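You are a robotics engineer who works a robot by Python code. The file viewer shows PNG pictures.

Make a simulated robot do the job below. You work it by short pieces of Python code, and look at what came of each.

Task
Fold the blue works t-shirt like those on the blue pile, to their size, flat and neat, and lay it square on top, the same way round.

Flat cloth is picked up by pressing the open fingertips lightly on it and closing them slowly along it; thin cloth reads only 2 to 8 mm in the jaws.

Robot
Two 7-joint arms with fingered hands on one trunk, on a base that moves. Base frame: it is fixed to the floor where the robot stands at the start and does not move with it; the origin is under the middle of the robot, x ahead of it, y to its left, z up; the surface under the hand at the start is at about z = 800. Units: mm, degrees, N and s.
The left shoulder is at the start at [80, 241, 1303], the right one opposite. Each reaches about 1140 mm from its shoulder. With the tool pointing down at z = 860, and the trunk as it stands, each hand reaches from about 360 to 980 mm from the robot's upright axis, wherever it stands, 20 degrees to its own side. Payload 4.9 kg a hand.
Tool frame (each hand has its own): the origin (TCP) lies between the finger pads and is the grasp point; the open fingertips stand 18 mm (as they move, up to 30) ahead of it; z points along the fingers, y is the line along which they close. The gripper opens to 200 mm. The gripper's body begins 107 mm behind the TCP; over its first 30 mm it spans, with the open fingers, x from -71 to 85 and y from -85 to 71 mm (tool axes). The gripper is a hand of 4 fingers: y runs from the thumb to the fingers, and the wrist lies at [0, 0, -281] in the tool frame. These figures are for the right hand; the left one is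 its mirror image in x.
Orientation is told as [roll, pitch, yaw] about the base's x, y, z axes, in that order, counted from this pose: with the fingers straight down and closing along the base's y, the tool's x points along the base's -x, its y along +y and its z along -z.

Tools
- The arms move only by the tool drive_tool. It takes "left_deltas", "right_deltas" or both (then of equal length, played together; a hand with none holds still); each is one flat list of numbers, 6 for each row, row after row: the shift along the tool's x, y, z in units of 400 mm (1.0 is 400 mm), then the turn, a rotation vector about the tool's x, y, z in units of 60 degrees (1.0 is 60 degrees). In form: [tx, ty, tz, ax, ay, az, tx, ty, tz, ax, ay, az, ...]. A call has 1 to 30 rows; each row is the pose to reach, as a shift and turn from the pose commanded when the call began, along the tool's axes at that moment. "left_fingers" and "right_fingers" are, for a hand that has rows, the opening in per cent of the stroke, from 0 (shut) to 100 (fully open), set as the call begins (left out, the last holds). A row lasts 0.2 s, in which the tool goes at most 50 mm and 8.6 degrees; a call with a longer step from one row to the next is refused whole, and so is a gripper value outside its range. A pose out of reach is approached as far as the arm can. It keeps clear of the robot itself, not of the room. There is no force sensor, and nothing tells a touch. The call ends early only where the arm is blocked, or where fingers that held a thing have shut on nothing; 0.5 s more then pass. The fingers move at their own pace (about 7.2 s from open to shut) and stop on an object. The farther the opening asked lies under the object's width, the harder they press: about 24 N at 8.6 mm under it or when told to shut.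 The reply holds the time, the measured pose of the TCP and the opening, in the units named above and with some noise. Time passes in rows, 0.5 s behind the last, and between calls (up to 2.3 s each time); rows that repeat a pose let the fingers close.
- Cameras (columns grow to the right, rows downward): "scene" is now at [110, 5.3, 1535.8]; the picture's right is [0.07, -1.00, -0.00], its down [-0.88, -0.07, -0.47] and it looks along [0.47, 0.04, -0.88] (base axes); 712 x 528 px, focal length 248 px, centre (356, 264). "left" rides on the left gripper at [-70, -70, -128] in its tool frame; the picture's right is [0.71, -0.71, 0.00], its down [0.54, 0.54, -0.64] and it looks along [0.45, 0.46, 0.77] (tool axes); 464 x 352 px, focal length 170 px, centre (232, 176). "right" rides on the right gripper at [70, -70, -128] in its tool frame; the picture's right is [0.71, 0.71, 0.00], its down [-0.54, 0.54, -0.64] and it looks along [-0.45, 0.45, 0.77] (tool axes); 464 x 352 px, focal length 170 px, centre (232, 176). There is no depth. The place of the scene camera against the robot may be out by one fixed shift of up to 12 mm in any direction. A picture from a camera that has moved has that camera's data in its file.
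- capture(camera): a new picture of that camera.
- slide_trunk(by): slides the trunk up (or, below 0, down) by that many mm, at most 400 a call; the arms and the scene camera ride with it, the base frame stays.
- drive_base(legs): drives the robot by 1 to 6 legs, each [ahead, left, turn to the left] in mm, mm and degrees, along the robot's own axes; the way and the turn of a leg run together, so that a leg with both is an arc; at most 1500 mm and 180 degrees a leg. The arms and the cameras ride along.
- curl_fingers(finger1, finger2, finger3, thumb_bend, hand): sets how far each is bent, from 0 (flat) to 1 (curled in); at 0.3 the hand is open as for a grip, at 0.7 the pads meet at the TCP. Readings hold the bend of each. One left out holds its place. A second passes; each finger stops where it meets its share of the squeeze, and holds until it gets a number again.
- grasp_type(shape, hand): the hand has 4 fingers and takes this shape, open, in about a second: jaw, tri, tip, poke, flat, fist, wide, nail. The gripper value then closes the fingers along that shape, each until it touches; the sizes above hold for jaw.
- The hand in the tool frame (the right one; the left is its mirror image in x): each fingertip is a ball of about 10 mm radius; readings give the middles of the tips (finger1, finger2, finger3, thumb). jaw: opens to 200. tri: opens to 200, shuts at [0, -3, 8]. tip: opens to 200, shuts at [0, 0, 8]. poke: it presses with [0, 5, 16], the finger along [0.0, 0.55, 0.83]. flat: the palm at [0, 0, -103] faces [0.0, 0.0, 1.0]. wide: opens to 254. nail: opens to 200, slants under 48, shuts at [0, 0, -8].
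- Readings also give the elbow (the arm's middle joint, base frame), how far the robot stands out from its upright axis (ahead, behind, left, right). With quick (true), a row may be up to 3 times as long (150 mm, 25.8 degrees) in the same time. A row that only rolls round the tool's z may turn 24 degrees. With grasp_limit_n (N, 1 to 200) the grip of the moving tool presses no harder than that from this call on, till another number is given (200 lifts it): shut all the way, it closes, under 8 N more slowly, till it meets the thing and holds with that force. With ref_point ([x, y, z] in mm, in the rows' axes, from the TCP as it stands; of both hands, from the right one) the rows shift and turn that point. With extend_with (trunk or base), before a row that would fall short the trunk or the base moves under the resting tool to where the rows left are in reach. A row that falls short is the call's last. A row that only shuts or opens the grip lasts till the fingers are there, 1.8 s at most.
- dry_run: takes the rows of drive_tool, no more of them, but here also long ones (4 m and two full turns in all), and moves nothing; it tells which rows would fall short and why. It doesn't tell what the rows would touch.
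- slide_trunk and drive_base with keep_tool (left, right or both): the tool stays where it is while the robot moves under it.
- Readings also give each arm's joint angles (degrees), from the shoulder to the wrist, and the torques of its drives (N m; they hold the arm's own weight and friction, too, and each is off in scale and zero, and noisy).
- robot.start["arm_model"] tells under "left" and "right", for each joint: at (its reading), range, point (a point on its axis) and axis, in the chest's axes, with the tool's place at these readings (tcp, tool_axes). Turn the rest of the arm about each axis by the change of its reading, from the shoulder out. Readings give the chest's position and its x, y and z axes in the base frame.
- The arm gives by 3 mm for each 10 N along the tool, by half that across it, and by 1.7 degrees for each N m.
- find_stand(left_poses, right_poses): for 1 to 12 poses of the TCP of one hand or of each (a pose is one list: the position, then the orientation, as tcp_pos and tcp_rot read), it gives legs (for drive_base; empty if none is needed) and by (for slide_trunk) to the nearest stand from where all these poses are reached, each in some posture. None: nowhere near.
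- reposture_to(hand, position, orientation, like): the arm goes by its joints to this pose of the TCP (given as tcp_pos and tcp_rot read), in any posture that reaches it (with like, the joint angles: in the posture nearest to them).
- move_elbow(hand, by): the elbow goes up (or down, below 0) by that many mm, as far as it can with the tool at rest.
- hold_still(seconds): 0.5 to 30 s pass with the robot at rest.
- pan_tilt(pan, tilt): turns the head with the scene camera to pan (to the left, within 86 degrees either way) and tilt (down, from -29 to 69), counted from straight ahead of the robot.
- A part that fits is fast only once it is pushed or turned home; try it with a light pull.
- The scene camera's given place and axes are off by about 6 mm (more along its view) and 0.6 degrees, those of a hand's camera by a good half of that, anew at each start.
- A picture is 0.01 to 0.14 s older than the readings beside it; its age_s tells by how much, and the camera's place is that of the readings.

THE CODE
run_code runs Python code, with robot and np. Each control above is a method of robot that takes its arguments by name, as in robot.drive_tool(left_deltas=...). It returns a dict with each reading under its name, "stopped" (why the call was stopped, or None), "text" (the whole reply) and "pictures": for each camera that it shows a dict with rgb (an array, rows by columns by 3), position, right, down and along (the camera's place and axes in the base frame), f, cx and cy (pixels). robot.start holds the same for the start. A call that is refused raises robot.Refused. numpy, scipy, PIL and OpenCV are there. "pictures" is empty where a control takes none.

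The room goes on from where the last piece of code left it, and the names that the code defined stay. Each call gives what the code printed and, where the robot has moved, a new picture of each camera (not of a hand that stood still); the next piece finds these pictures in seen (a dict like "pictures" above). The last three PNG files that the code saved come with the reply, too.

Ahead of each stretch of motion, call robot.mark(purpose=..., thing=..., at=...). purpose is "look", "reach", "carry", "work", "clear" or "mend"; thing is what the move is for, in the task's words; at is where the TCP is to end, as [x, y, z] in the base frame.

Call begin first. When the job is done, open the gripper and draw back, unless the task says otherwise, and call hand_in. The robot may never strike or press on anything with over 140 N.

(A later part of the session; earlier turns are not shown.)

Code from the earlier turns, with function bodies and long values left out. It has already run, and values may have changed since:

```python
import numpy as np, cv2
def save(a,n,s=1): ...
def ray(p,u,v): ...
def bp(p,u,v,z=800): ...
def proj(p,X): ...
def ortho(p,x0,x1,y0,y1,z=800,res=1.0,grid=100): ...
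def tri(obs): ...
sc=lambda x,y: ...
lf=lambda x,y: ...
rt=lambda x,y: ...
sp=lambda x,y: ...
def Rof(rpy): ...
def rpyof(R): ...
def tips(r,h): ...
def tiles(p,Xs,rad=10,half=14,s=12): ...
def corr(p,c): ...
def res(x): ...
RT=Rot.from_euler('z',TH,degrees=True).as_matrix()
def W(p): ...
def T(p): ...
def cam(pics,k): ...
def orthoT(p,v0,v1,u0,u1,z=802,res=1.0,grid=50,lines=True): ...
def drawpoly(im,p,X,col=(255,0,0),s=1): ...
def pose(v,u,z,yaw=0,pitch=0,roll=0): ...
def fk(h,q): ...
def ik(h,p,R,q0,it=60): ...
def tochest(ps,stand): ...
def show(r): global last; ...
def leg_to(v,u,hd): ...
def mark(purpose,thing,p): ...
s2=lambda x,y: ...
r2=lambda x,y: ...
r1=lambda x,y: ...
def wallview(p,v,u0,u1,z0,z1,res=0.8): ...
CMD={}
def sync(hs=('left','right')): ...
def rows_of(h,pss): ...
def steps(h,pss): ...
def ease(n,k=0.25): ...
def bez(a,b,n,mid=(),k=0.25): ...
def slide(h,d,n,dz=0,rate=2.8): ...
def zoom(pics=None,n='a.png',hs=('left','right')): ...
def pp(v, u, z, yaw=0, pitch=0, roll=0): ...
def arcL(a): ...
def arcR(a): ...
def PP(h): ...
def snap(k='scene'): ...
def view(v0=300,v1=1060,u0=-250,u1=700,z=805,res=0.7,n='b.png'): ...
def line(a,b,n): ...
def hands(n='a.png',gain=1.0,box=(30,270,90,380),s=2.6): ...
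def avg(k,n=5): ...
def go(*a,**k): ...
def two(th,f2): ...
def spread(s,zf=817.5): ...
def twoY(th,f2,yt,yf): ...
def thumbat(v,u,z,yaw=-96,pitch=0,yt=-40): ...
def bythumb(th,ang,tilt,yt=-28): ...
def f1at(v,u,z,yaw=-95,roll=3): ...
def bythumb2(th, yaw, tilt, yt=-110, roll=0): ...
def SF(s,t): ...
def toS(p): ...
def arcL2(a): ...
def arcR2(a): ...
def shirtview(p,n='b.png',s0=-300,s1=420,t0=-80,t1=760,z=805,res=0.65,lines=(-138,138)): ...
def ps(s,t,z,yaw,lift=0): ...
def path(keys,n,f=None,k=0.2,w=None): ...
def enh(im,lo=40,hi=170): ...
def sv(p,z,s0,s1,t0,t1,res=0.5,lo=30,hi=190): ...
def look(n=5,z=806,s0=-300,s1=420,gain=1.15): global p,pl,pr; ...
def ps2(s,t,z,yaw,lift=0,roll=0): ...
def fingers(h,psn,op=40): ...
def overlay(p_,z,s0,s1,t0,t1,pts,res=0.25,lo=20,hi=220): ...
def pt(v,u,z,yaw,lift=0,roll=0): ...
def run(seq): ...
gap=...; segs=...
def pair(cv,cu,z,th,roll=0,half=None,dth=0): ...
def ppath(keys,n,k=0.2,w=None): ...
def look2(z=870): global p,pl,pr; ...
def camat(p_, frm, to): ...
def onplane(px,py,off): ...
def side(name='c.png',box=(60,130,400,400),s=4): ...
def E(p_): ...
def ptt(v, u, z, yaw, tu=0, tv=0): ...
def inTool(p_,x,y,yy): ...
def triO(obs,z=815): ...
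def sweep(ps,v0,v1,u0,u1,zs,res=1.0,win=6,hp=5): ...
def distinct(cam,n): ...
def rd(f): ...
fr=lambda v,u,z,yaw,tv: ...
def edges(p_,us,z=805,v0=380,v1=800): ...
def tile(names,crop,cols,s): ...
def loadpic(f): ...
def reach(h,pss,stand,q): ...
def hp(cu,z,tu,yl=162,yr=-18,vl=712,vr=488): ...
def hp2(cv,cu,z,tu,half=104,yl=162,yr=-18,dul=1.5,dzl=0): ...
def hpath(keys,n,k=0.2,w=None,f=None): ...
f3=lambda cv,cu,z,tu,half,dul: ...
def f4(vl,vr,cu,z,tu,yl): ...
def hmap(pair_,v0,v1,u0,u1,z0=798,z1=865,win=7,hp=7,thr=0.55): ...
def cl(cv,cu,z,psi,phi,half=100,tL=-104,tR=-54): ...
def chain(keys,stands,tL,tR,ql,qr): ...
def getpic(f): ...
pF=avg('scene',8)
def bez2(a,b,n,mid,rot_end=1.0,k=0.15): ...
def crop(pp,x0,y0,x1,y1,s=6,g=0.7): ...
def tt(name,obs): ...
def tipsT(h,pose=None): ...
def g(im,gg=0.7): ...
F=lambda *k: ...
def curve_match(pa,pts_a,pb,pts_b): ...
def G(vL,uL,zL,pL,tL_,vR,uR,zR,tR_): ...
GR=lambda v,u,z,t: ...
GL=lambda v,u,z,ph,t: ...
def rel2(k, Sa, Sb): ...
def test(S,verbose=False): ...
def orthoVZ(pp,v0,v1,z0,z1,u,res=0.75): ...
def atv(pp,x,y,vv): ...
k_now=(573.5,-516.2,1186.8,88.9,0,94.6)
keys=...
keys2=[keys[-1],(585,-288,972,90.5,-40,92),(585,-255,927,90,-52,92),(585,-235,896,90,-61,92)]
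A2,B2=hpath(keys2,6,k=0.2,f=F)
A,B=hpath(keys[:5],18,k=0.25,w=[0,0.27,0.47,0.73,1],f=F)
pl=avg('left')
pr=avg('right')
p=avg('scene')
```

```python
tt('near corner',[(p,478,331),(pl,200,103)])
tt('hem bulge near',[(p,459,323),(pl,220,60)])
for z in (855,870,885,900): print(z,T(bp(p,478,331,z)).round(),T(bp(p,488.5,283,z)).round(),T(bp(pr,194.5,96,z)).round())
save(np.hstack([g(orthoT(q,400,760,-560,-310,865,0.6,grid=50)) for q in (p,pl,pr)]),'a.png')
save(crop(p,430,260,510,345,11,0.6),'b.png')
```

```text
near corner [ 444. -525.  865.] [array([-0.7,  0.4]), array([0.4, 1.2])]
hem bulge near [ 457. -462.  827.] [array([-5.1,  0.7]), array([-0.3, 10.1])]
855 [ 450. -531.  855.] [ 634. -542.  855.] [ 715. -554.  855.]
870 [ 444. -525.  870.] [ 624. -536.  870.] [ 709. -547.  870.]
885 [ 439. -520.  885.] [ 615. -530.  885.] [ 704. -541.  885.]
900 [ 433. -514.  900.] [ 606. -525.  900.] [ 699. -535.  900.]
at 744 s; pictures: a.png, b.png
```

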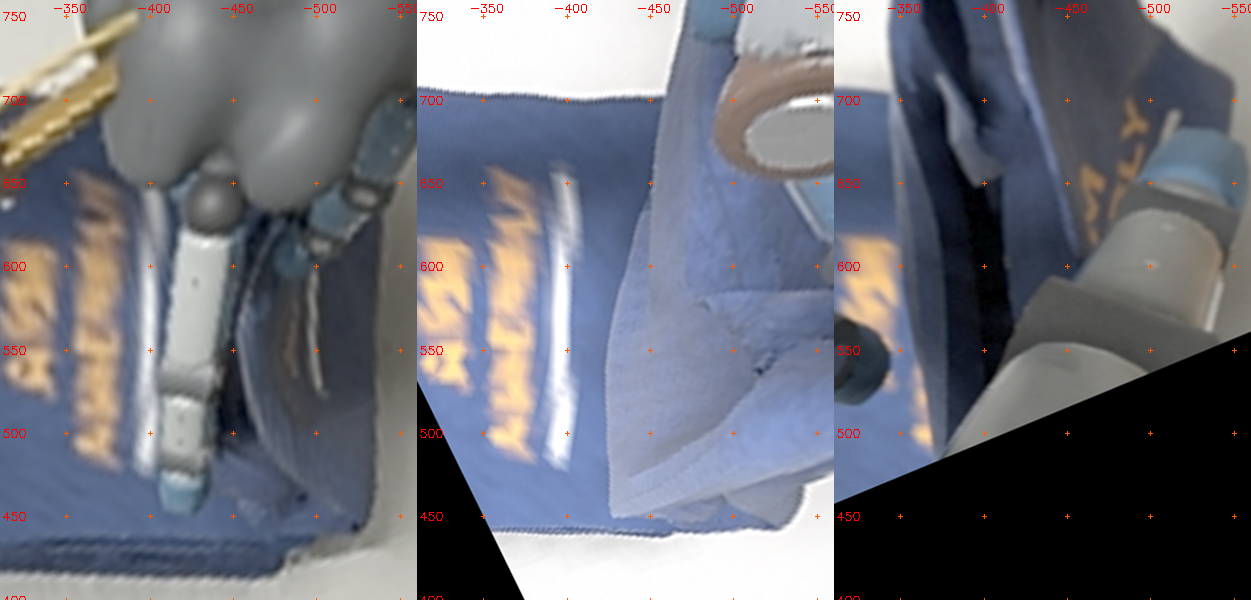

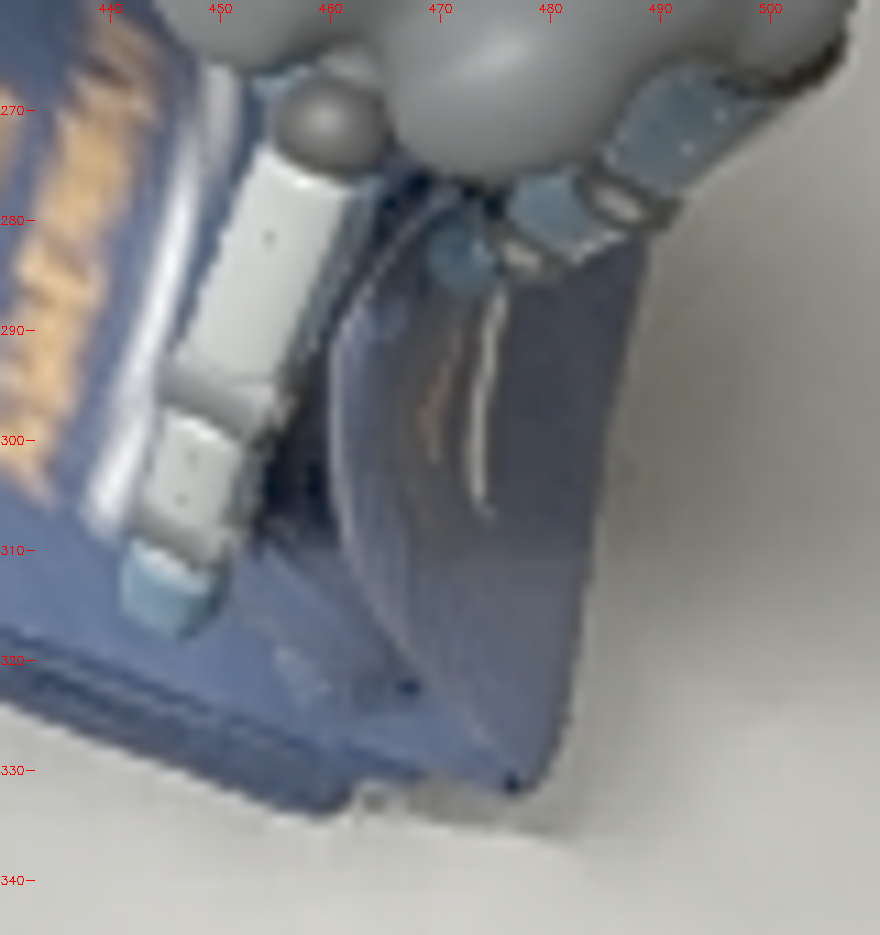

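```python
keys=[(585,-408,1074,91.5,-18,92),(585,-385,1080,93,-22,92),(585,-358,1072,94,-26,92),(585,-322,1035,93,-32,92)]
A,B=hpath(keys,12,k=0.25,w=[0,0.3,0.6,1],f=F)
r=go(A,B)
pl=avg('left');pr=avg('right');p=avg('scene')
save(np.hstack([g(orthoT(q,400,760,-570,-280,865,0.7,grid=50)) for q in (p,pl,pr)]),'a.png')
save(crop(p,380,220,510,350,7,0.6),'b.png')
```

```text
t 747.7 stopped None base [  26. -273.] 16.8 chest z 1418.8
  left [ 492.8 -321.2 1042.2] [ 30.1  10.9 164.7] w 0.0 q [24, 72, -98, 122, 74, -61, -27]
  right [ 677.8 -311.9 1041.7] [-30.2 -11.1 -14.8] w 0.0 q [30, 95, -112, 104, 87, -100, 18]
   left err [-0.1  0.8 -0.4] tips [-3.5, 11.3, 11.3] [0.1, -13.6, 9.0] tau [-1.09, 24.82, 16.74, 8.02, 0.04, 0.8, -0.38]
   right err [ 1.1  0.5 -0.9] tips [-1.6, 7.3, 10.5] [-0.1, -15.5, 10.1] tau [1.0, 29.73, 14.78, -1.34, -0.17, -0.91, -0.12]
at 748 s; pictures: scene, right, left, a.png, b.png
```

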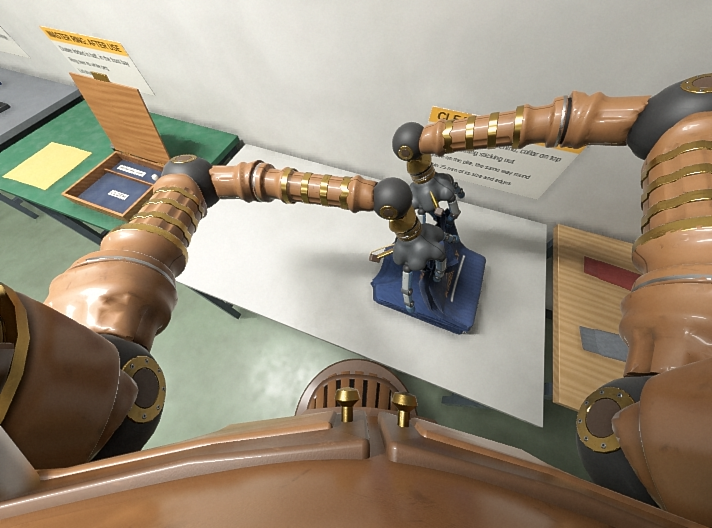

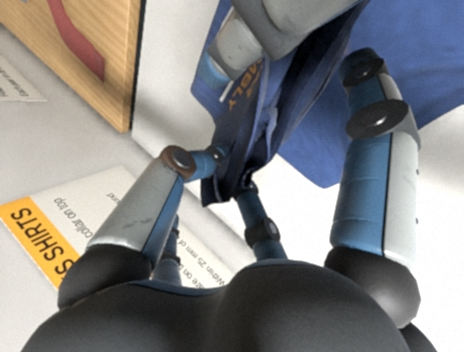

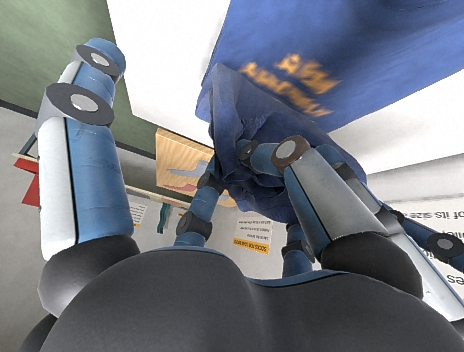

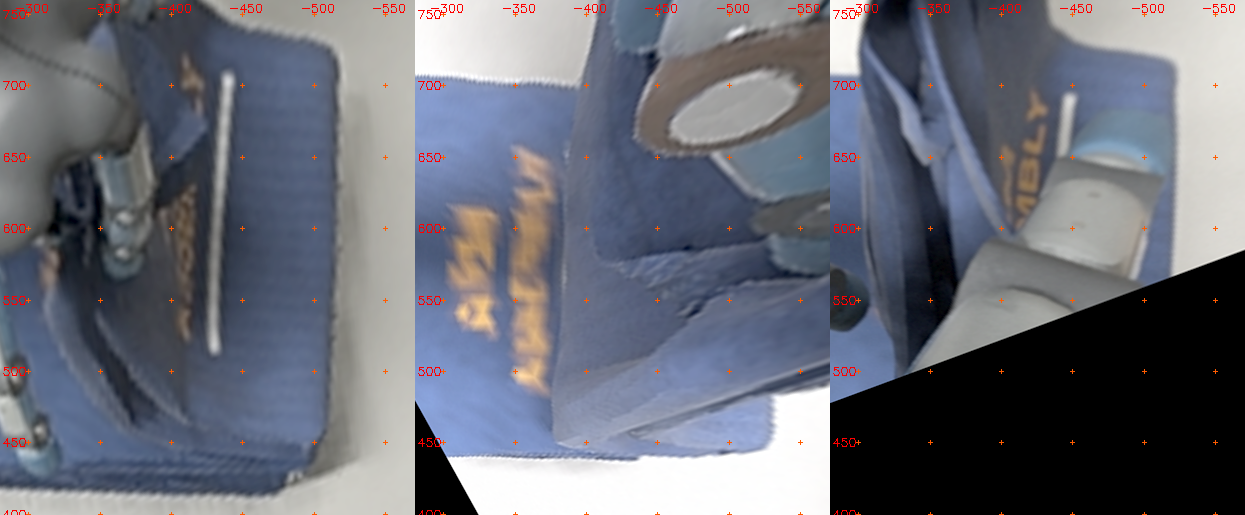

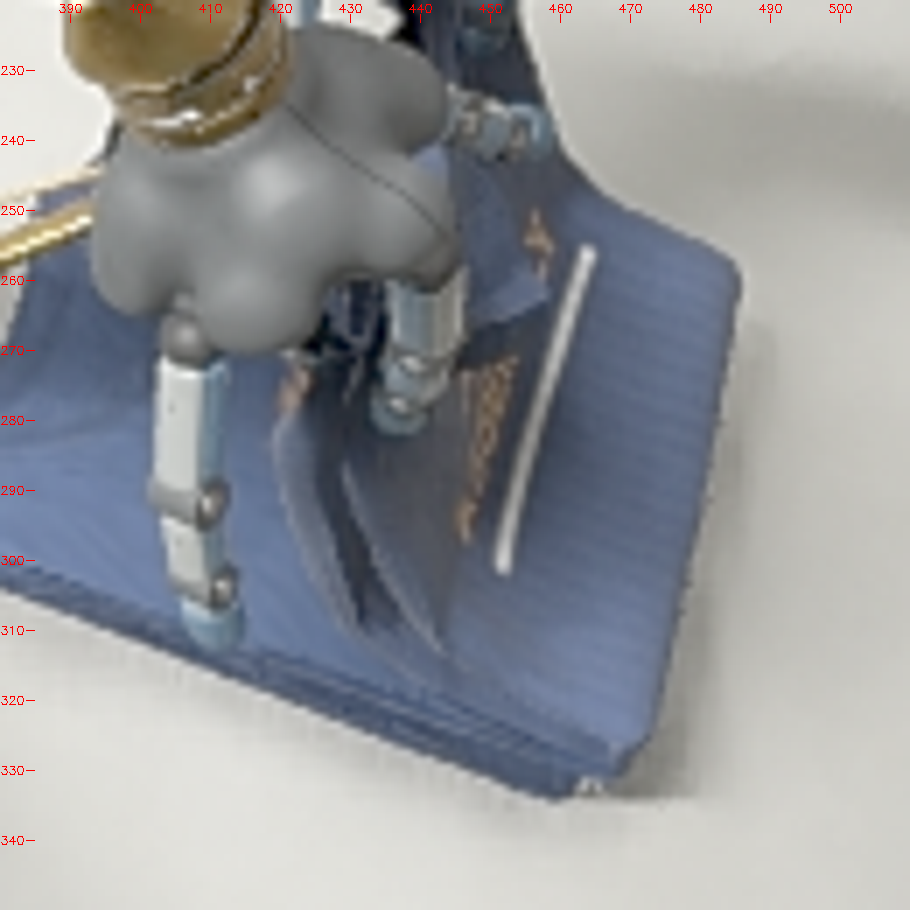

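```python
keys=[(585,-322,1035,93,-32,92),(584,-280,985,92.5,-42,92),(583.5,-251,935,92,-53,92),(583,-237,897,91.5,-61,92)]
A,B=hpath(keys,15,k=0.3,f=F)
go(A,B,dry=True)
r=go(A,B)
pl=avg('left');pr=avg('right');p=avg('scene')
save(np.hstack([g(orthoT(q,400,760,-560,-110,875,0.75,grid=50)) for q in (p,pr)]),'a.png')
save(crop(p,340,190,510,350,6,0.6),'b.png');save(np.vstack([g(pl['rgb']),g(pr['rgb'])]),'c.png',2)
```

```text
[(np.float64(17.3), np.float64(3.0)), (np.float64(17.1), np.float64(3.0))]
every row is in reach
left fingertips at the last pose, as now bent (base frame): [[272.0, -349.0, 862.0], [355.0, -412.0, 903.0], [466.0, -464.0, 938.0], [371.0, -404.0, 885.0]]
right fingertips at the last pose, as now bent (base frame): [[443.0, -414.0, 860.0], [541.0, -474.0, 891.0], [631.0, -528.0, 933.0], [529.0, -478.0, 908.0]]
t 751.7 stopped None base [  26. -273.] 16.8 chest z 1418.3
  left [ 491.3 -232.   900.9] [ 59.4  18.2 171. ] w 0.0 q [54, 50, -114, 106, 101, -45, -91]
  right [ 675.1 -224.3  901.6] [-59.4 -17.7  -9. ] w 0.0 q [-4, 77, -128, 57, 88, -111, 10]
   left err [ 0.5 -0.5 -0.5] tips [-3.9, 11.1, 13.2] [0.0, -12.5, 9.3] tau [-0.71, 18.87, 13.93, 12.75, 1.17, 0.31, -0.23]
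   right err [0.3 2.4 0.2] tips [-1.6, 7.3, 10.5] [-0.1, -15.5, 10.1] tau [0.47, 32.66, 8.72, -3.88, -0.39, -0.84, 0.27]
at 752 s; pictures: scene, right, left, a.png, b.png, c.png
```

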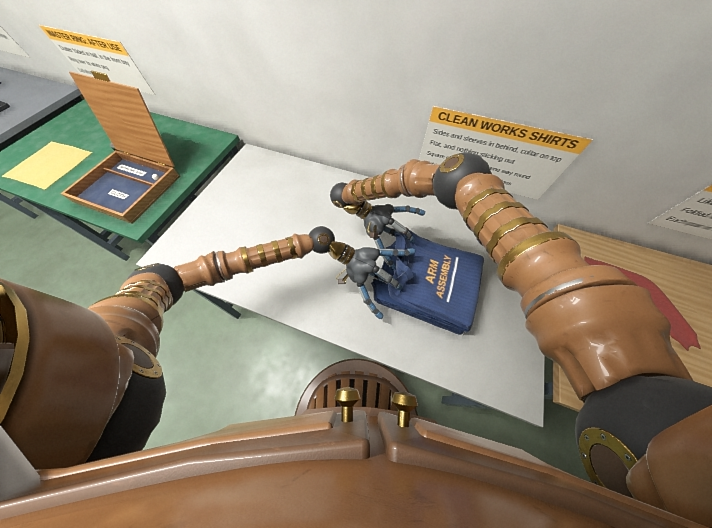

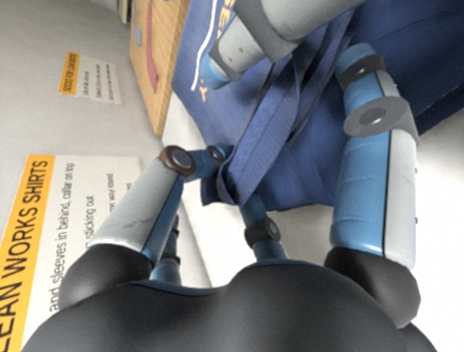

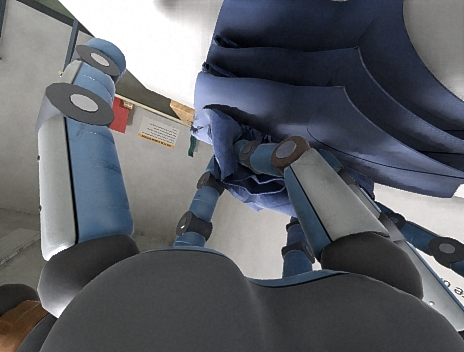

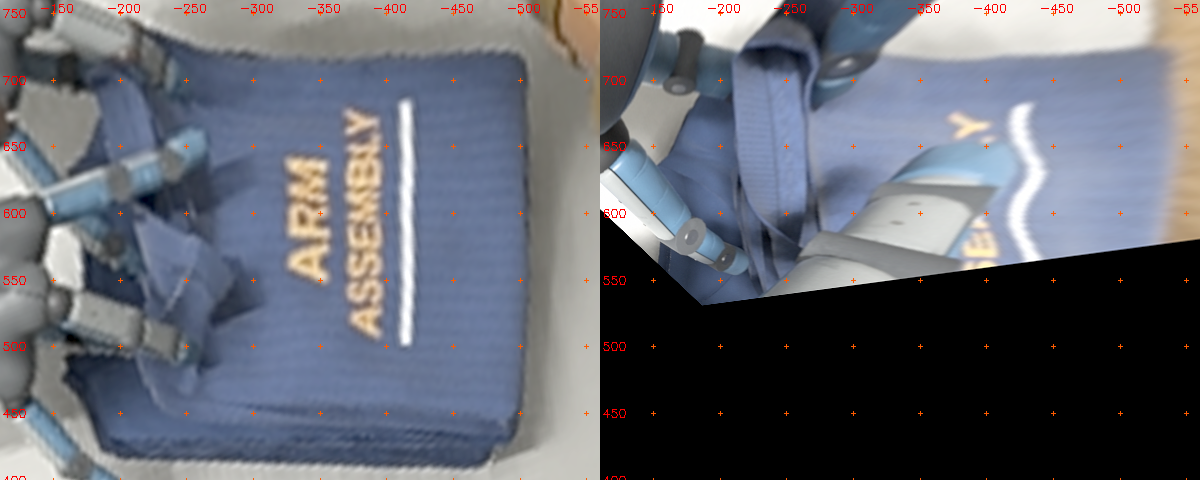

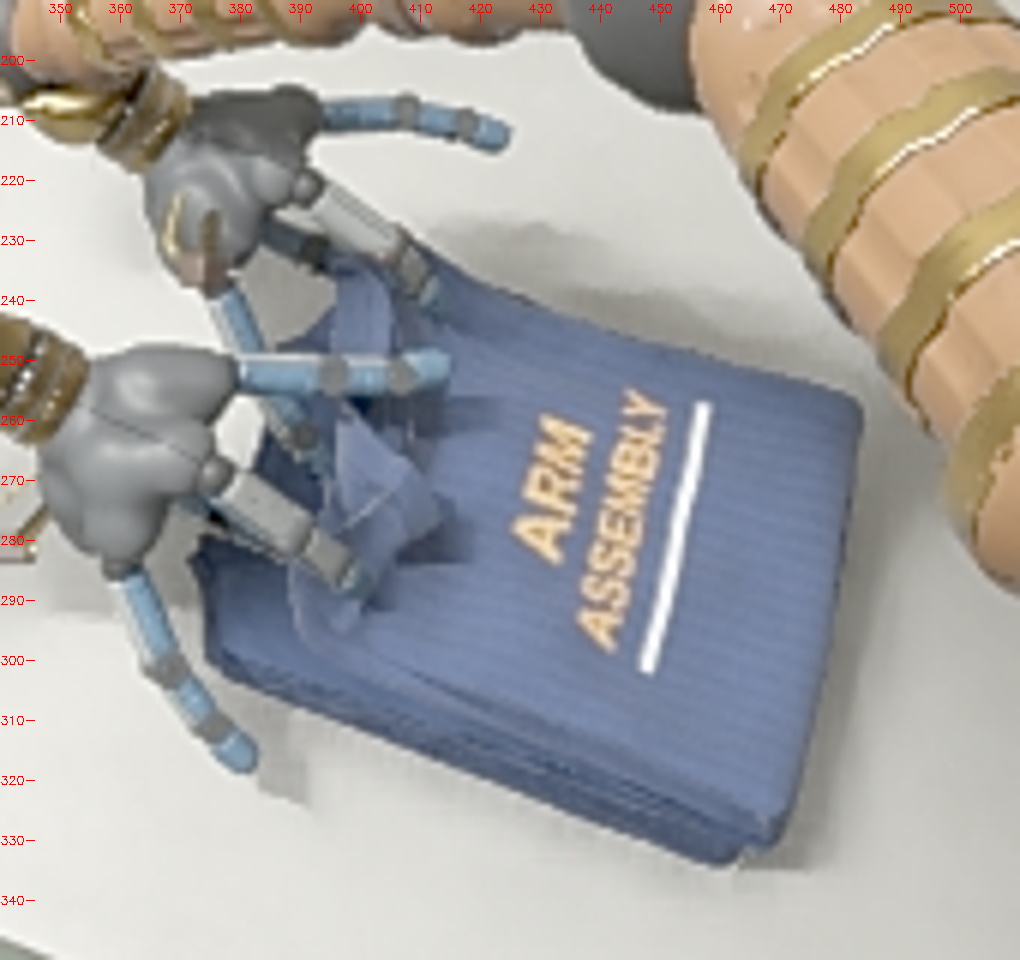

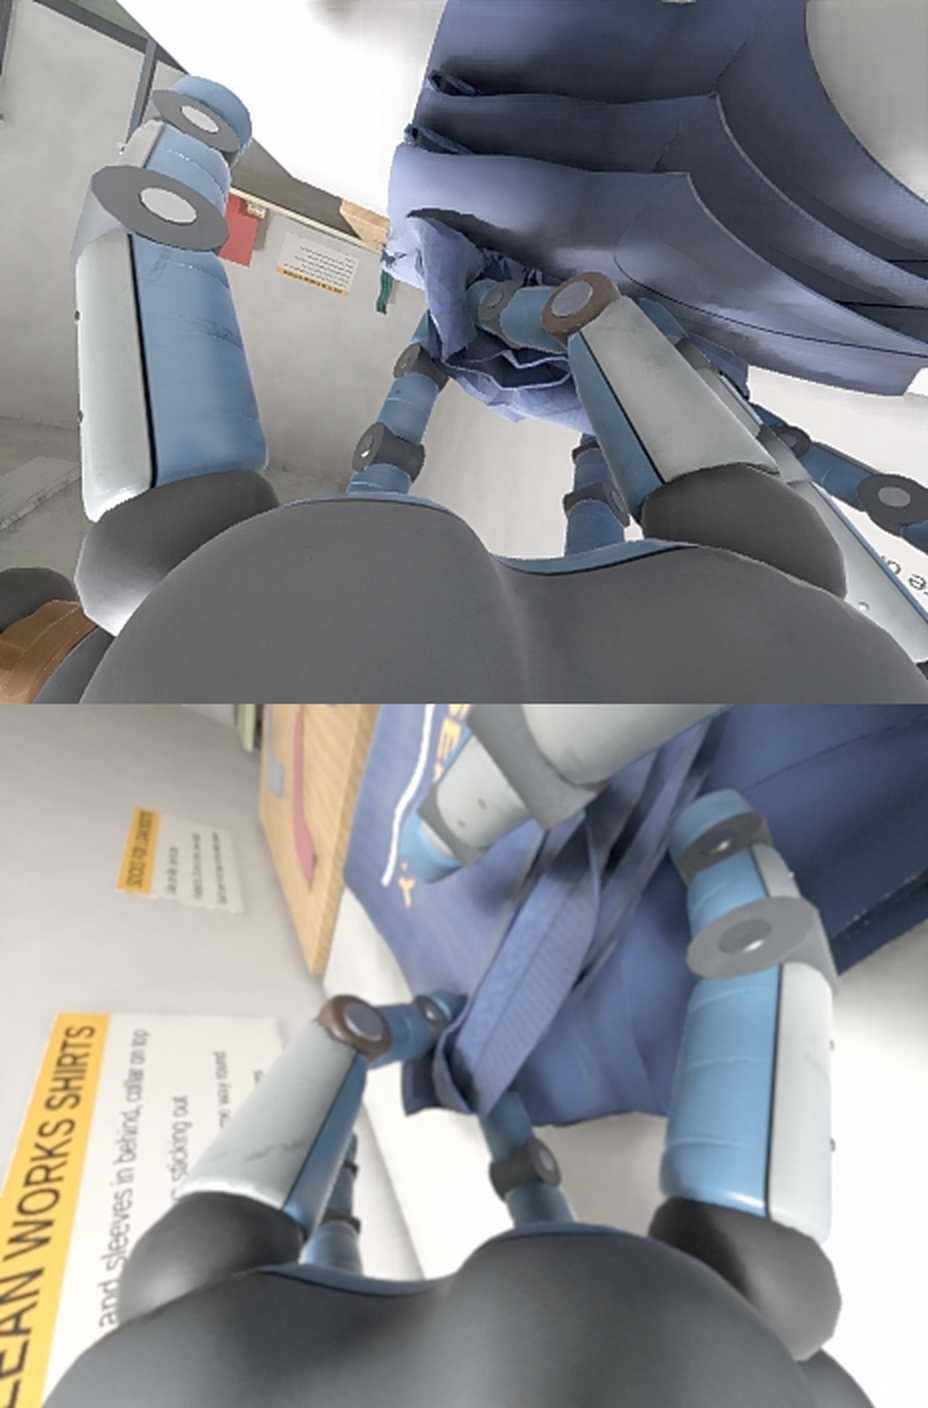

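```python
k=(583,-237,897,91.5,-61,92)
A,B=hpath([k,(583,-200,897,91.5,-61,92),(582,-150,900,91.5,-58,93),(578,-105,925,91,-50,96)],18,k=0.3,w=[0,0.33,0.68,1],f=F)
A=[CMD['left']]*5+A;B=[CMD['right']]*5+B
go(A,B,dry=True)
mark('clear','blue works t-shirt',[578,-98,931])
r=go(A,B,lf=36,rf=36)
pl=avg('left');pr=avg('right');p=avg('scene')
save(np.hstack([g(orthoT(q,400,760,-560,-110,875,0.75,grid=50)) for q in (p,pr)]),'a.png')
save(crop(p,340,190,510,350,6,0.6),'b.png');save(np.vstack([g(pl['rgb']),g(pr['rgb'])]),'c.png',2)
```

```text
[(np.float64(11.4), np.float64(1.7)), (np.float64(11.0), np.float64(1.7))]
every row is in reach
left fingertips at the last pose, as now bent (base frame): [[317.0, -216.0, 894.0], [396.0, -287.0, 929.0], [505.0, -346.0, 962.0], [414.0, -276.0, 915.0]]
right fingertips at the last pose, as now bent (base frame): [[494.0, -288.0, 896.0], [590.0, -351.0, 919.0], [677.0, -413.0, 957.0], [577.0, -359.0, 934.0]]
t 758.5 stopped None base [  26. -273.] 16.8 chest z 1419.5
  left [ 482.9 -100.2  930.1] [ 48.3  15.9 167.2] w 35.0 q [62, 62, -113, 112, 101, -53, -88]
  right [675.2 -96.2 929.6] [-48.3 -16.2 -12.8] w 35.9 q [-15, 78, -122, 42, 92, -108, 5]
   left err [ 1.  -0.4 -0.7] tips [0.1, 27.2, 7.6] [-0.5, -28.2, 8.9] tau [-1.18, 20.56, 15.05, 10.83, 1.07, 0.42, -0.45]
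   right err [ 1.3  0.2 -1.2] tips [-0.3, 28.1, 8.6] [0.5, -27.1, 7.6] tau [-0.38, 37.3, 8.8, -4.46, -0.39, -1.37, -0.01]
at 758 s; pictures: scene, right, left, a.png, b.png, c.png
```

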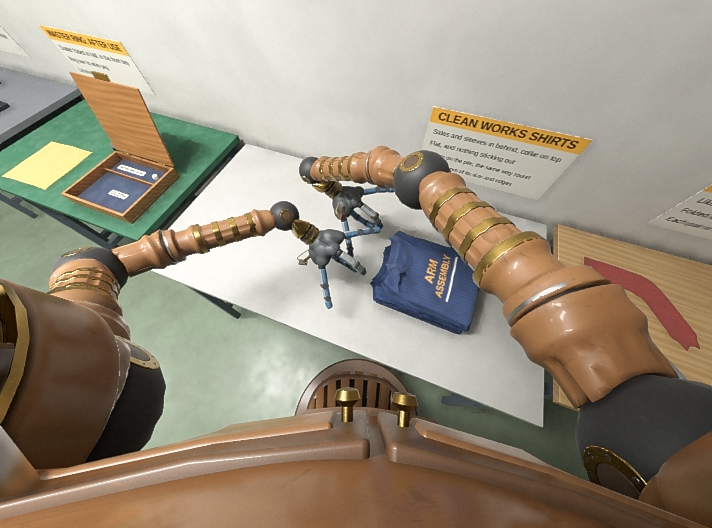

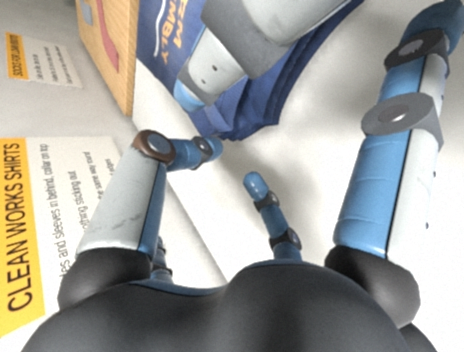

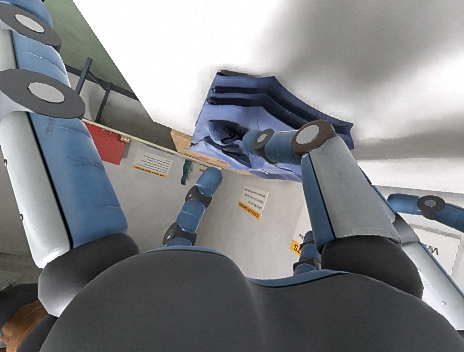

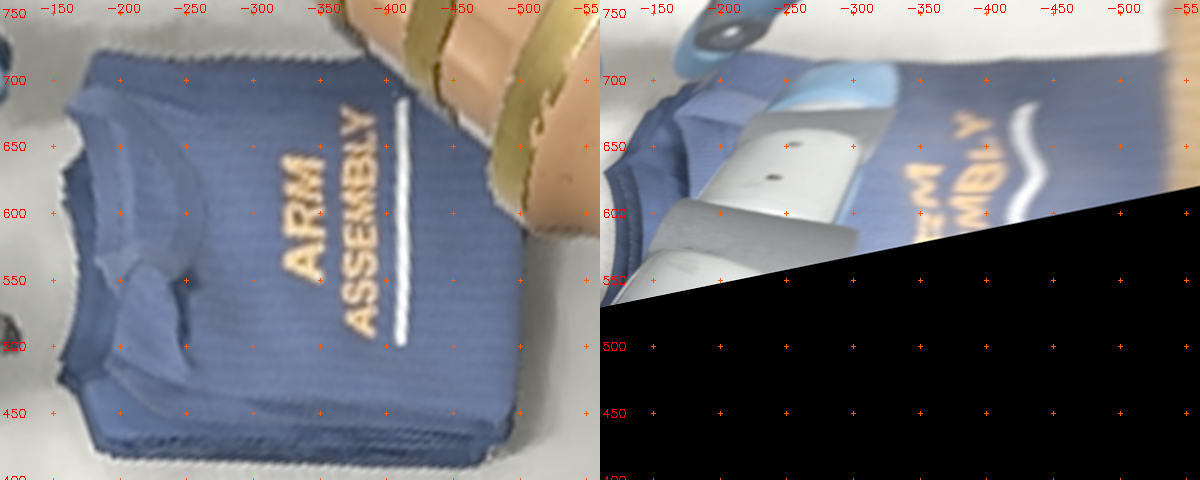

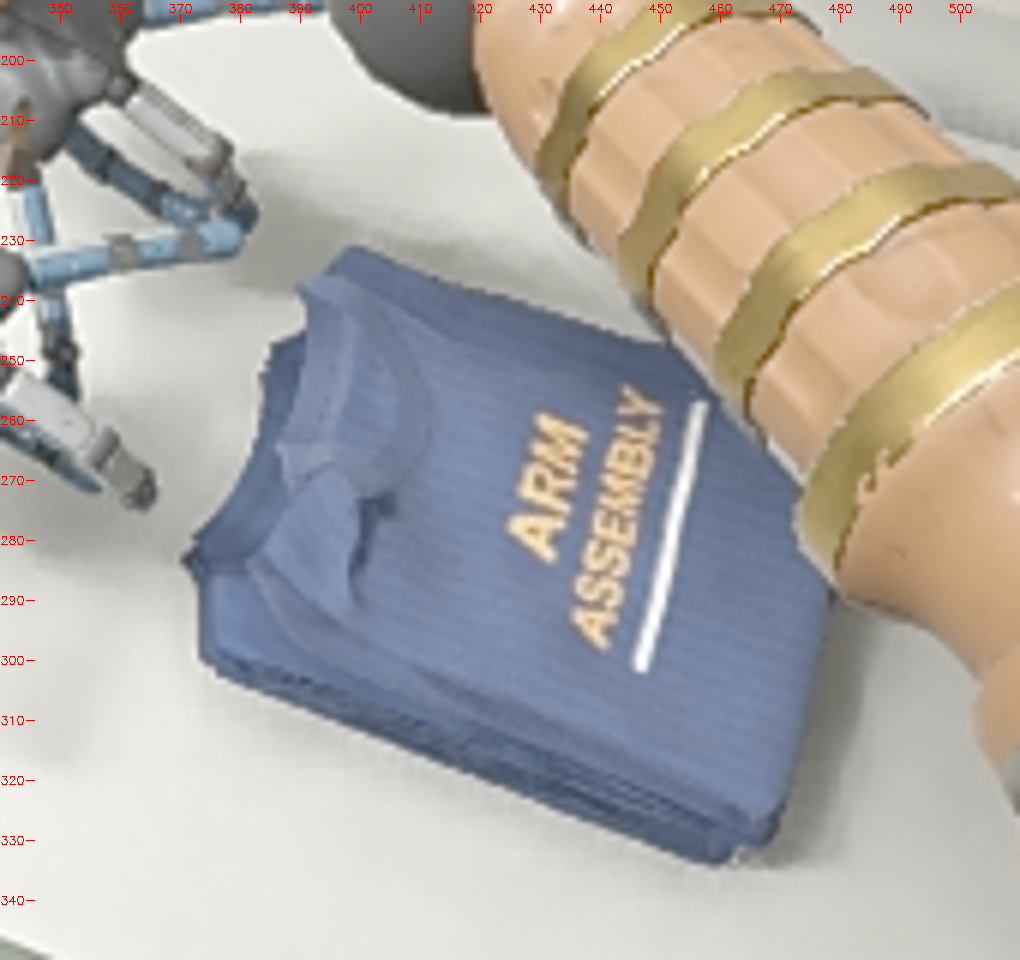

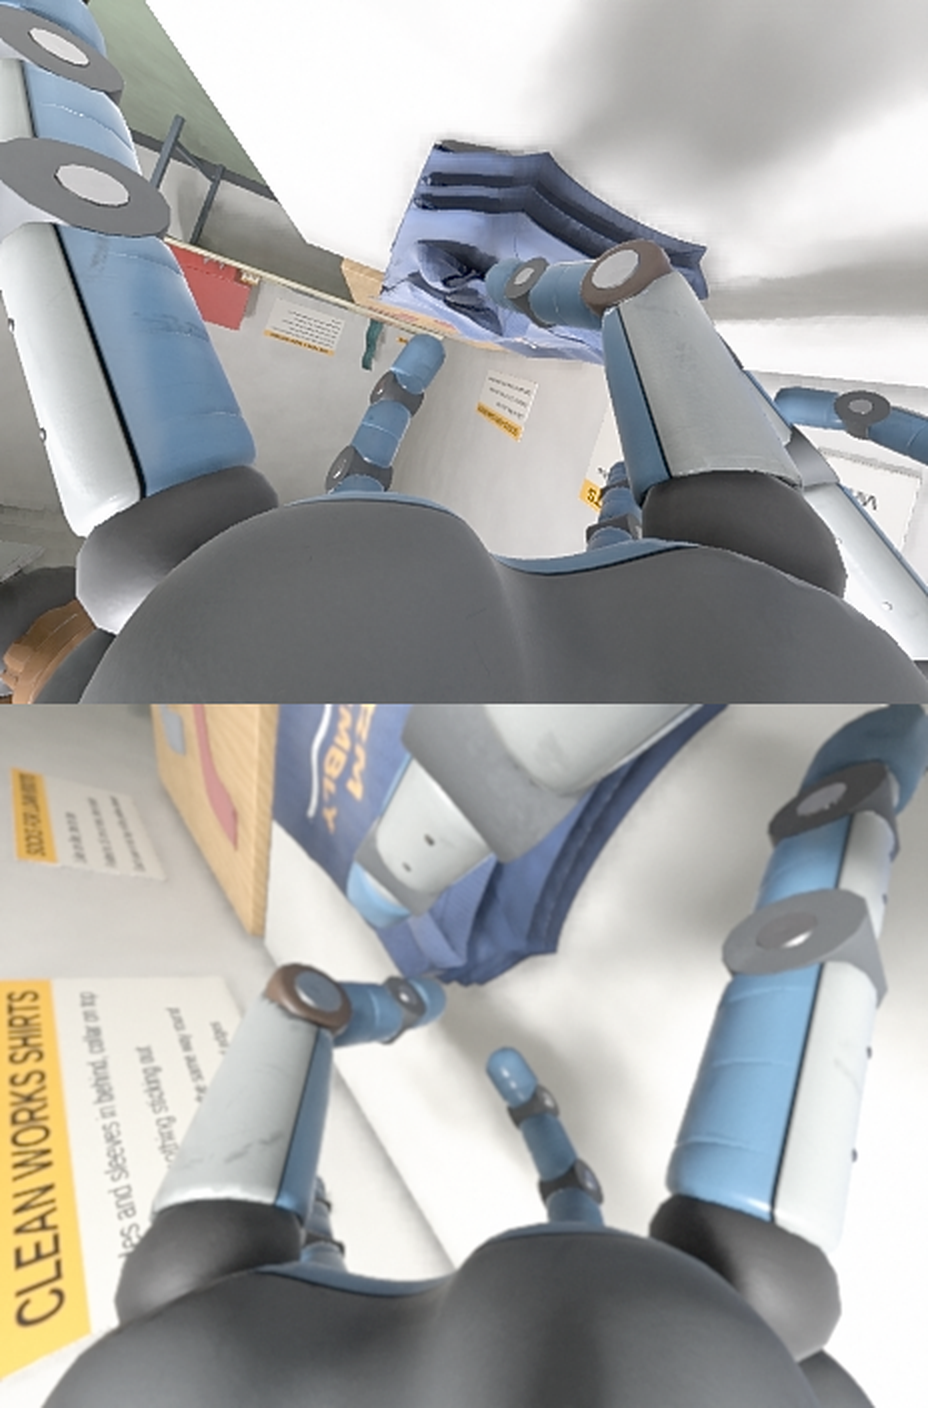

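```python
p=avg('scene',10)
save(crop(p,365,225,435,315,11,0.6),'a.png');save(crop(pl,180,60,330,190,7,0.6),'b.png')
print(T(pl['position']).round(),T(pr['position']).round())
p1,pl1,pr1=p,pl,pr
```

```text
[441.  53. 945.] [ 582.  -27. 1043.]
at 758 s; pictures: a.png, b.png
```

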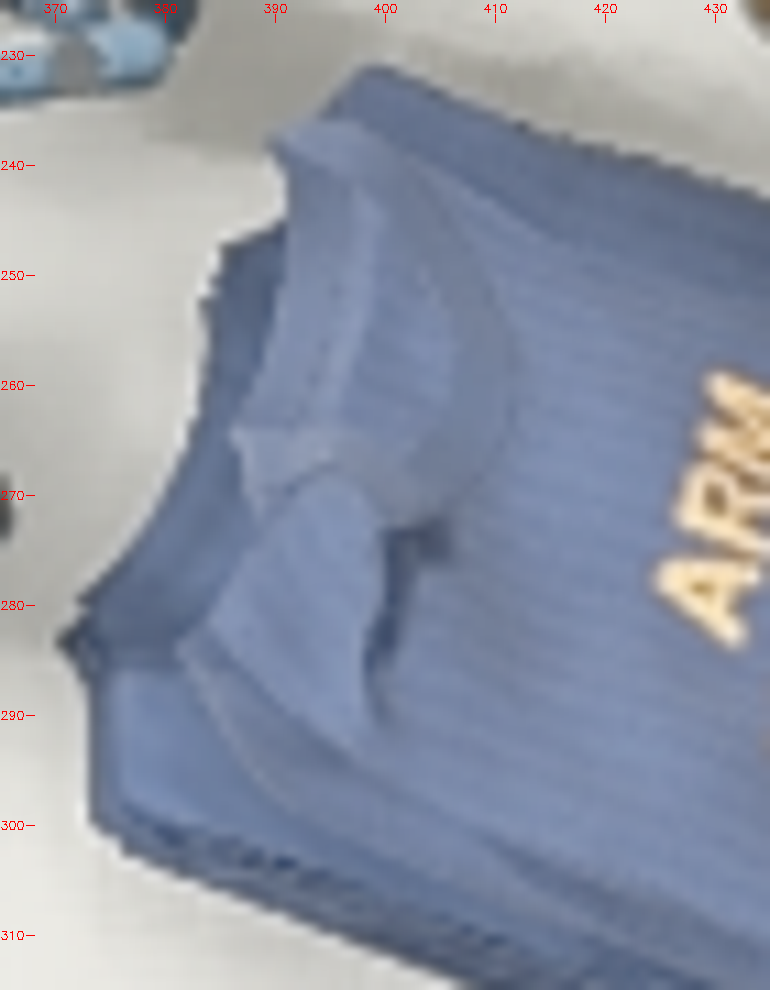

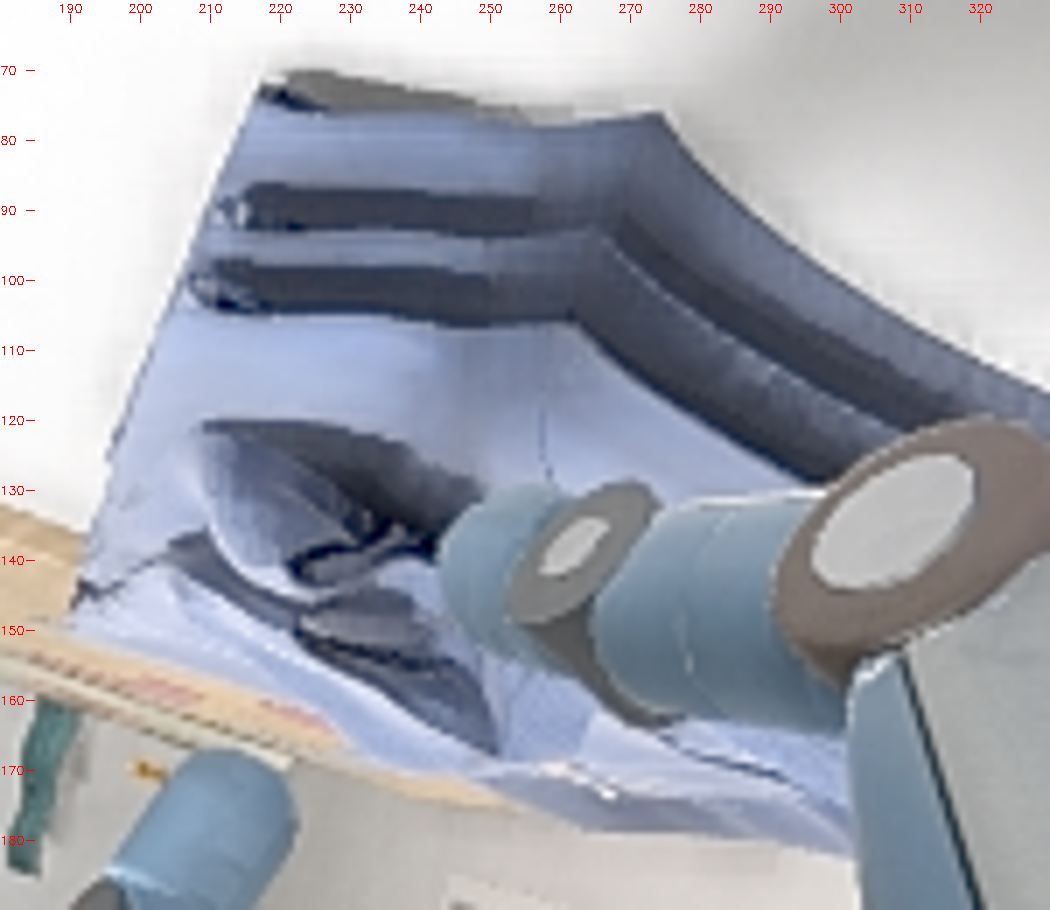

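```python
for nm,a,b in (('ear tip',(396,268),(251,168)),('ear tip2',(399,272),(251,168)),('crease start',(398,293),(205,145)),('crease start2',(398,293),(222,151)),('lower corner',(381,284),(241,142)),('lower corner2',(381,284),(222,141)),('collar tip',(386,264),(262,170)),('collar tip2',(386,264),(274,165)),('hem',(391,299),(208,121))):
    tt(nm,[(p,*a),(pl,*b)])
def epi(pa,x,y,pb,zs=range(850,941,10)): return [(z,)+tuple(proj(pb,bp(pa,x,y,z)).round().astype(int).tolist()) for z in zs]
for a in ((396,268),(398,293),(381,284),(386,264),(389,238),(399,231)): print(a,epi(p,*a,pl),T(bp(p,*a,885)).round())
```

```text
ear tip [ 546. -218.  910.] [array([ 0. , -0.5]), array([-0.7, -0.7])]
ear tip2 [ 544. -230.  906.] [array([ 0.1, -2.4]), array([-3.3, -3.3])]
crease start [ 465. -251.  897.] [array([-0. ,  0.1]), array([0.1, 0.1])]
crease start2 [ 483. -250.  891.] [array([ 0.9, -4.2]), array([-5.9, -5.4])]
lower corner [ 496. -186.  879.] [array([ 0.6, -3.4]), array([-5.8, -5.6])]
lower corner2 [ 479. -189.  892.] [array([ 0.1, -0.4]), array([-0.6, -0.6])]
collar tip [ 549. -182.  911.] [array([-0. , -0.7]), array([-1.2, -1.2])]
collar tip2 [ 561. -179.  896.] [array([-0.1, -1.7]), array([-2.8, -2.8])]
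hem [ 454. -236.  859.] [array([ 0.2, -0.4]), array([-0.7, -0.7])]
(396, 268) [(850, 276, 141), (860, 272, 145), (870, 267, 149), (880, 263, 154), (890, 258, 158), (900, 254, 162), (910, 249, 167), (920, 244, 171), (930, 240, 176), (940, 235, 181)] [ 558. -218.  885.]
(398, 293) [(850, 224, 125), (860, 220, 129), (870, 216, 133), (880, 212, 138), (890, 208, 142), (900, 204, 147), (910, 200, 151), (920, 196, 156), (930, 191, 160), (940, 187, 165)] [ 470. -251.  885.]
(381, 284) [(850, 242, 118), (860, 237, 123), (870, 232, 128), (880, 227, 134), (890, 221, 139), (900, 216, 144), (910, 211, 150), (920, 206, 155), (930, 200, 161), (940, 195, 167)] [ 481. -188.  885.]
(386, 264) [(850, 291, 138), (860, 286, 143), (870, 281, 148), (880, 276, 153), (890, 270, 158), (900, 265, 163), (910, 260, 168), (920, 254, 173), (930, 249, 178), (940, 243, 183)] [ 561. -181.  885.]
(389, 238) [(850, 358, 162), (860, 352, 167), (870, 347, 171), (880, 341, 176), (890, 336, 181), (900, 330, 185), (910, 324, 190), (920, 319, 195), (930, 313, 200), (940, 307, 204)] [ 670. -158.  885.]
(399, 231) [(850, 361, 171), (860, 356, 175), (870, 351, 179), (880, 346, 183), (890, 342, 187), (900, 336, 191), (910, 331, 195), (920, 326, 199), (930, 321, 203), (940, 316, 208)] [ 714. -184.  885.]
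at 758 s; pictures: none, as the robot has not moved
```

```python
def camat(h,pose):
    P_,R_=pose;sx=1 if h=='right' else -1
    return dict(position=P_+R_@[70*sx,-70,-128],right=R_@[0.7071,0.7071*sx,0],down=R_@[-0.54*sx,0.54,-0.64],along=R_@[-0.452*sx,0.452,0.768],f=170,cx=232,cy=176)
pts=W(np.array([[546,-218,910],[465,-251,897],[479,-189,892],[549,-182,905],[450,-200,860]]))
for k in ((490,-210,960,160,0,0),(500,-230,960,170,0,0),(510,-240,970,180,0,0),(520,-250,965,180,-10,0),(520,-230,965,200,0,0),(530,-250,960,190,0,0)):
    c=camat('left',ptt(*k));print(k,T(c['position']).round(),proj(c,pts).round().astype(int).tolist())
```

```text
(490, -210, 960, 160, 0, 0) [ 448. -120. 1096.] [[268, 161], [203, 153], [231, 115], [285, 138], [208, 105]]
(500, -230, 960, 170, 0, 0) [ 443. -149. 1096.] [[267, 152], [200, 133], [238, 96], [289, 130], [213, 82]]
(510, -240, 970, 180, 0, 0) [ 440. -170. 1106.] [[264, 143], [200, 114], [245, 82], [288, 125], [220, 64]]
(520, -250, 965, 180, -10, 0) [ 450. -157. 1087.] [[273, 133], [204, 95], [255, 59], [302, 113], [230, 37]]
(520, -230, 965, 200, 0, 0) [ 430. -188. 1101.] [[249, 151], [195, 100], [250, 86], [276, 141], [230, 60]]
(530, -250, 960, 190, 0, 0) [ 449. -193. 1096.] [[262, 136], [196, 90], [253, 63], [290, 120], [227, 40]]
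at 758 s; pictures: none, as the robot has not moved
```

```python
A=bez2(CMD['left'],ptt(522,-268,975,180),26,[[460,-90,990],[480,-200,1000]],0.9)
B=bez2(CMD['right'],ptt(640,-570,1040,-5),26,[[690,-120,1060],[700,-480,1090]],0.7)
print(min(gap(a,b,50) for a,b in zip(A,B)),[gap(a,b,50) for a,b in zip(A,B)][::3])
print(min(T(segs('left',a,60))[:,2].min() for a in A),min(T(segs('right',a,36))[:,2].min() for a in B))
go(A,B,dry=True)
```

```text
8.0 [np.float64(41.0), np.float64(27.0), np.float64(24.0), np.float64(77.0), np.float64(107.0), np.float64(133.0), np.float64(162.0), np.float64(196.0), np.float64(222.0)]
899.1554134305469 905.1253391652169
[(np.float64(9.2), np.float64(2.7)), (np.float64(23.1), np.float64(3.3))]
every row is in reach
left fingertips at the last pose, as now bent (base frame): [[247.0, -390.0, 995.0], [372.0, -472.0, 975.0], [517.0, -501.0, 996.0], [393.0, -420.0, 974.0]]
right fingertips at the last pose, as now bent (base frame): [[249.0, -704.0, 1058.0], [390.0, -745.0, 1039.0], [507.0, -837.0, 1061.0], [364.0, -795.0, 1039.0]]
at 758 s; pictures: scene
```

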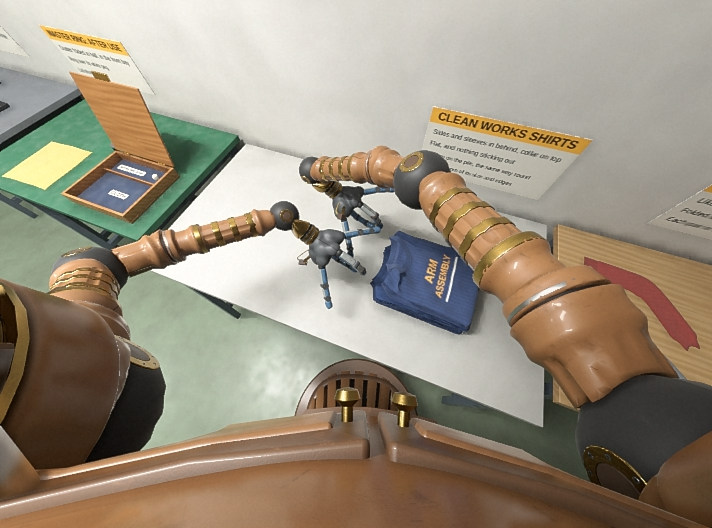

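```python
A=bez2(CMD['left'],ptt(522,-268,975,180),28,[[385,-85,945],[420,-150,1030]],0.95)
B=bez2(CMD['right'],ptt(640,-570,1040,-5),28,[[770,-90,1000],[740,-420,1120]],0.7)
print(min(gap(a,b,50) for a,b in zip(A,B)),[int(gap(a,b,50)) for a,b in zip(A,B)][:12])
def lowover(h,P_,op):
    S=np.concatenate([T(segs(h,a,op)) for a in P_]);m=(S[:,1]<-140)&(S[:,0]>420)&(S[:,0]<740);return S[m][:,2].min().round(),S[:,0].max().round()
print(lowover('left',A,60),lowover('right',B,36))
go(A,B,dry=True)
```

```text
18.0 [46, 58, 59, 48, 34, 20, 18, 31, 44, 57, 71, 85]
(np.float64(975.0), np.float64(668.0)) (np.float64(978.0), np.float64(874.0))
[(np.float64(10.9), np.float64(2.3)), (np.float64(22.5), np.float64(3.0))]
every row is in reach
left fingertips at the last pose, as now bent (base frame): [[247.0, -390.0, 995.0], [372.0, -472.0, 975.0], [517.0, -501.0, 996.0], [393.0, -420.0, 974.0]]
right fingertips at the last pose, as now bent (base frame): [[249.0, -704.0, 1058.0], [390.0, -745.0, 1039.0], [507.0, -837.0, 1061.0], [364.0, -795.0, 1039.0]]
at 758 s; pictures: scene
```

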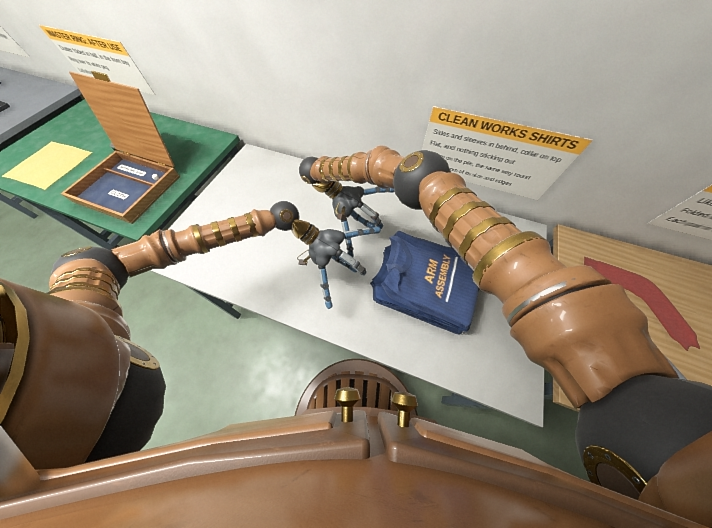

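```python
print('table back',T(bp(p,300,161,800)).round())
A=bez2(CMD['left'],ptt(522,-268,975,180),28,[[310,-90,930],[400,-150,1030]],1.0)
B=bez2(CMD['right'],ptt(640,-570,1040,-5),28,[[770,-100,1000],[740,-420,1120]],0.7)
gs=[int(gap(a,b,50)) for a,b in zip(A,B)];print(gs[:14],lowover('left',A,60),lowover('right',B,36))
if min(gs)>=38:
    go(A,B,dry=True)
    mark('mend','blue works t-shirt',[522,-268,983])
    r=go(A,B,lf=55)
    pl=avg('left');pr=avg('right');p=avg('scene')
    save(g(pl['rgb']),'a.png',2.5);save(g(pr['rgb']),'b.png',2)
```

```text
table back [1016.  411.  800.]
[46, 59, 58, 46, 32, 20, 36, 58, 77, 91, 100, 108, 118, 130] (np.float64(970.0), np.float64(668.0)) (np.float64(975.0), np.float64(875.0))
at 758 s; pictures: none, as the robot has not moved
```

```python
best=None
for c1 in ([300,-95,925],[260,-95,915],[220,-95,905]):
  for cr in ([790,-100,940],[820,-100,930],[770,-100,1000]):
    A=bez2(CMD['left'],ptt(522,-268,975,180),30,[c1,[420,-150,1040]],1.0)
    B=bez2(CMD['right'],ptt(640,-570,1040,-5),30,[cr,[720,-300,1160]],0.8)
    gs=[int(gap(a,b,45)) for a,b in zip(A,B)];print(c1,cr,min(gs),lowover('left',A,60),lowover('right',B,36))
```

```text
[300, -95, 925] [790, -100, 940] 36 (np.float64(975.0), np.float64(668.0)) (np.float64(971.0), np.float64(876.0))
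[300, -95, 925] [820, -100, 930] 47 (np.float64(975.0), np.float64(668.0)) (np.float64(963.0), np.float64(889.0))
[300, -95, 925] [770, -100, 1000] 27 (np.float64(975.0), np.float64(668.0)) (np.float64(990.0), np.float64(867.0))
[260, -95, 915] [790, -100, 940] 38 (np.float64(973.0), np.float64(668.0)) (np.float64(971.0), np.float64(876.0))
[260, -95, 915] [820, -100, 930] 48 (np.float64(973.0), np.float64(668.0)) (np.float64(963.0), np.float64(889.0))
[260, -95, 915] [770, -100, 1000] 30 (np.float64(973.0), np.float64(668.0)) (np.float64(990.0), np.float64(867.0))
[220, -95, 905] [790, -100, 940] 40 (np.float64(974.0), np.float64(668.0)) (np.float64(971.0), np.float64(876.0))
[220, -95, 905] [820, -100, 930] 48 (np.float64(974.0), np.float64(668.0)) (np.float64(963.0), np.float64(889.0))
[220, -95, 905] [770, -100, 1000] 33 (np.float64(974.0), np.float64(668.0)) (np.float64(990.0), np.float64(867.0))
at 758 s; pictures: none, as the robot has not moved
```

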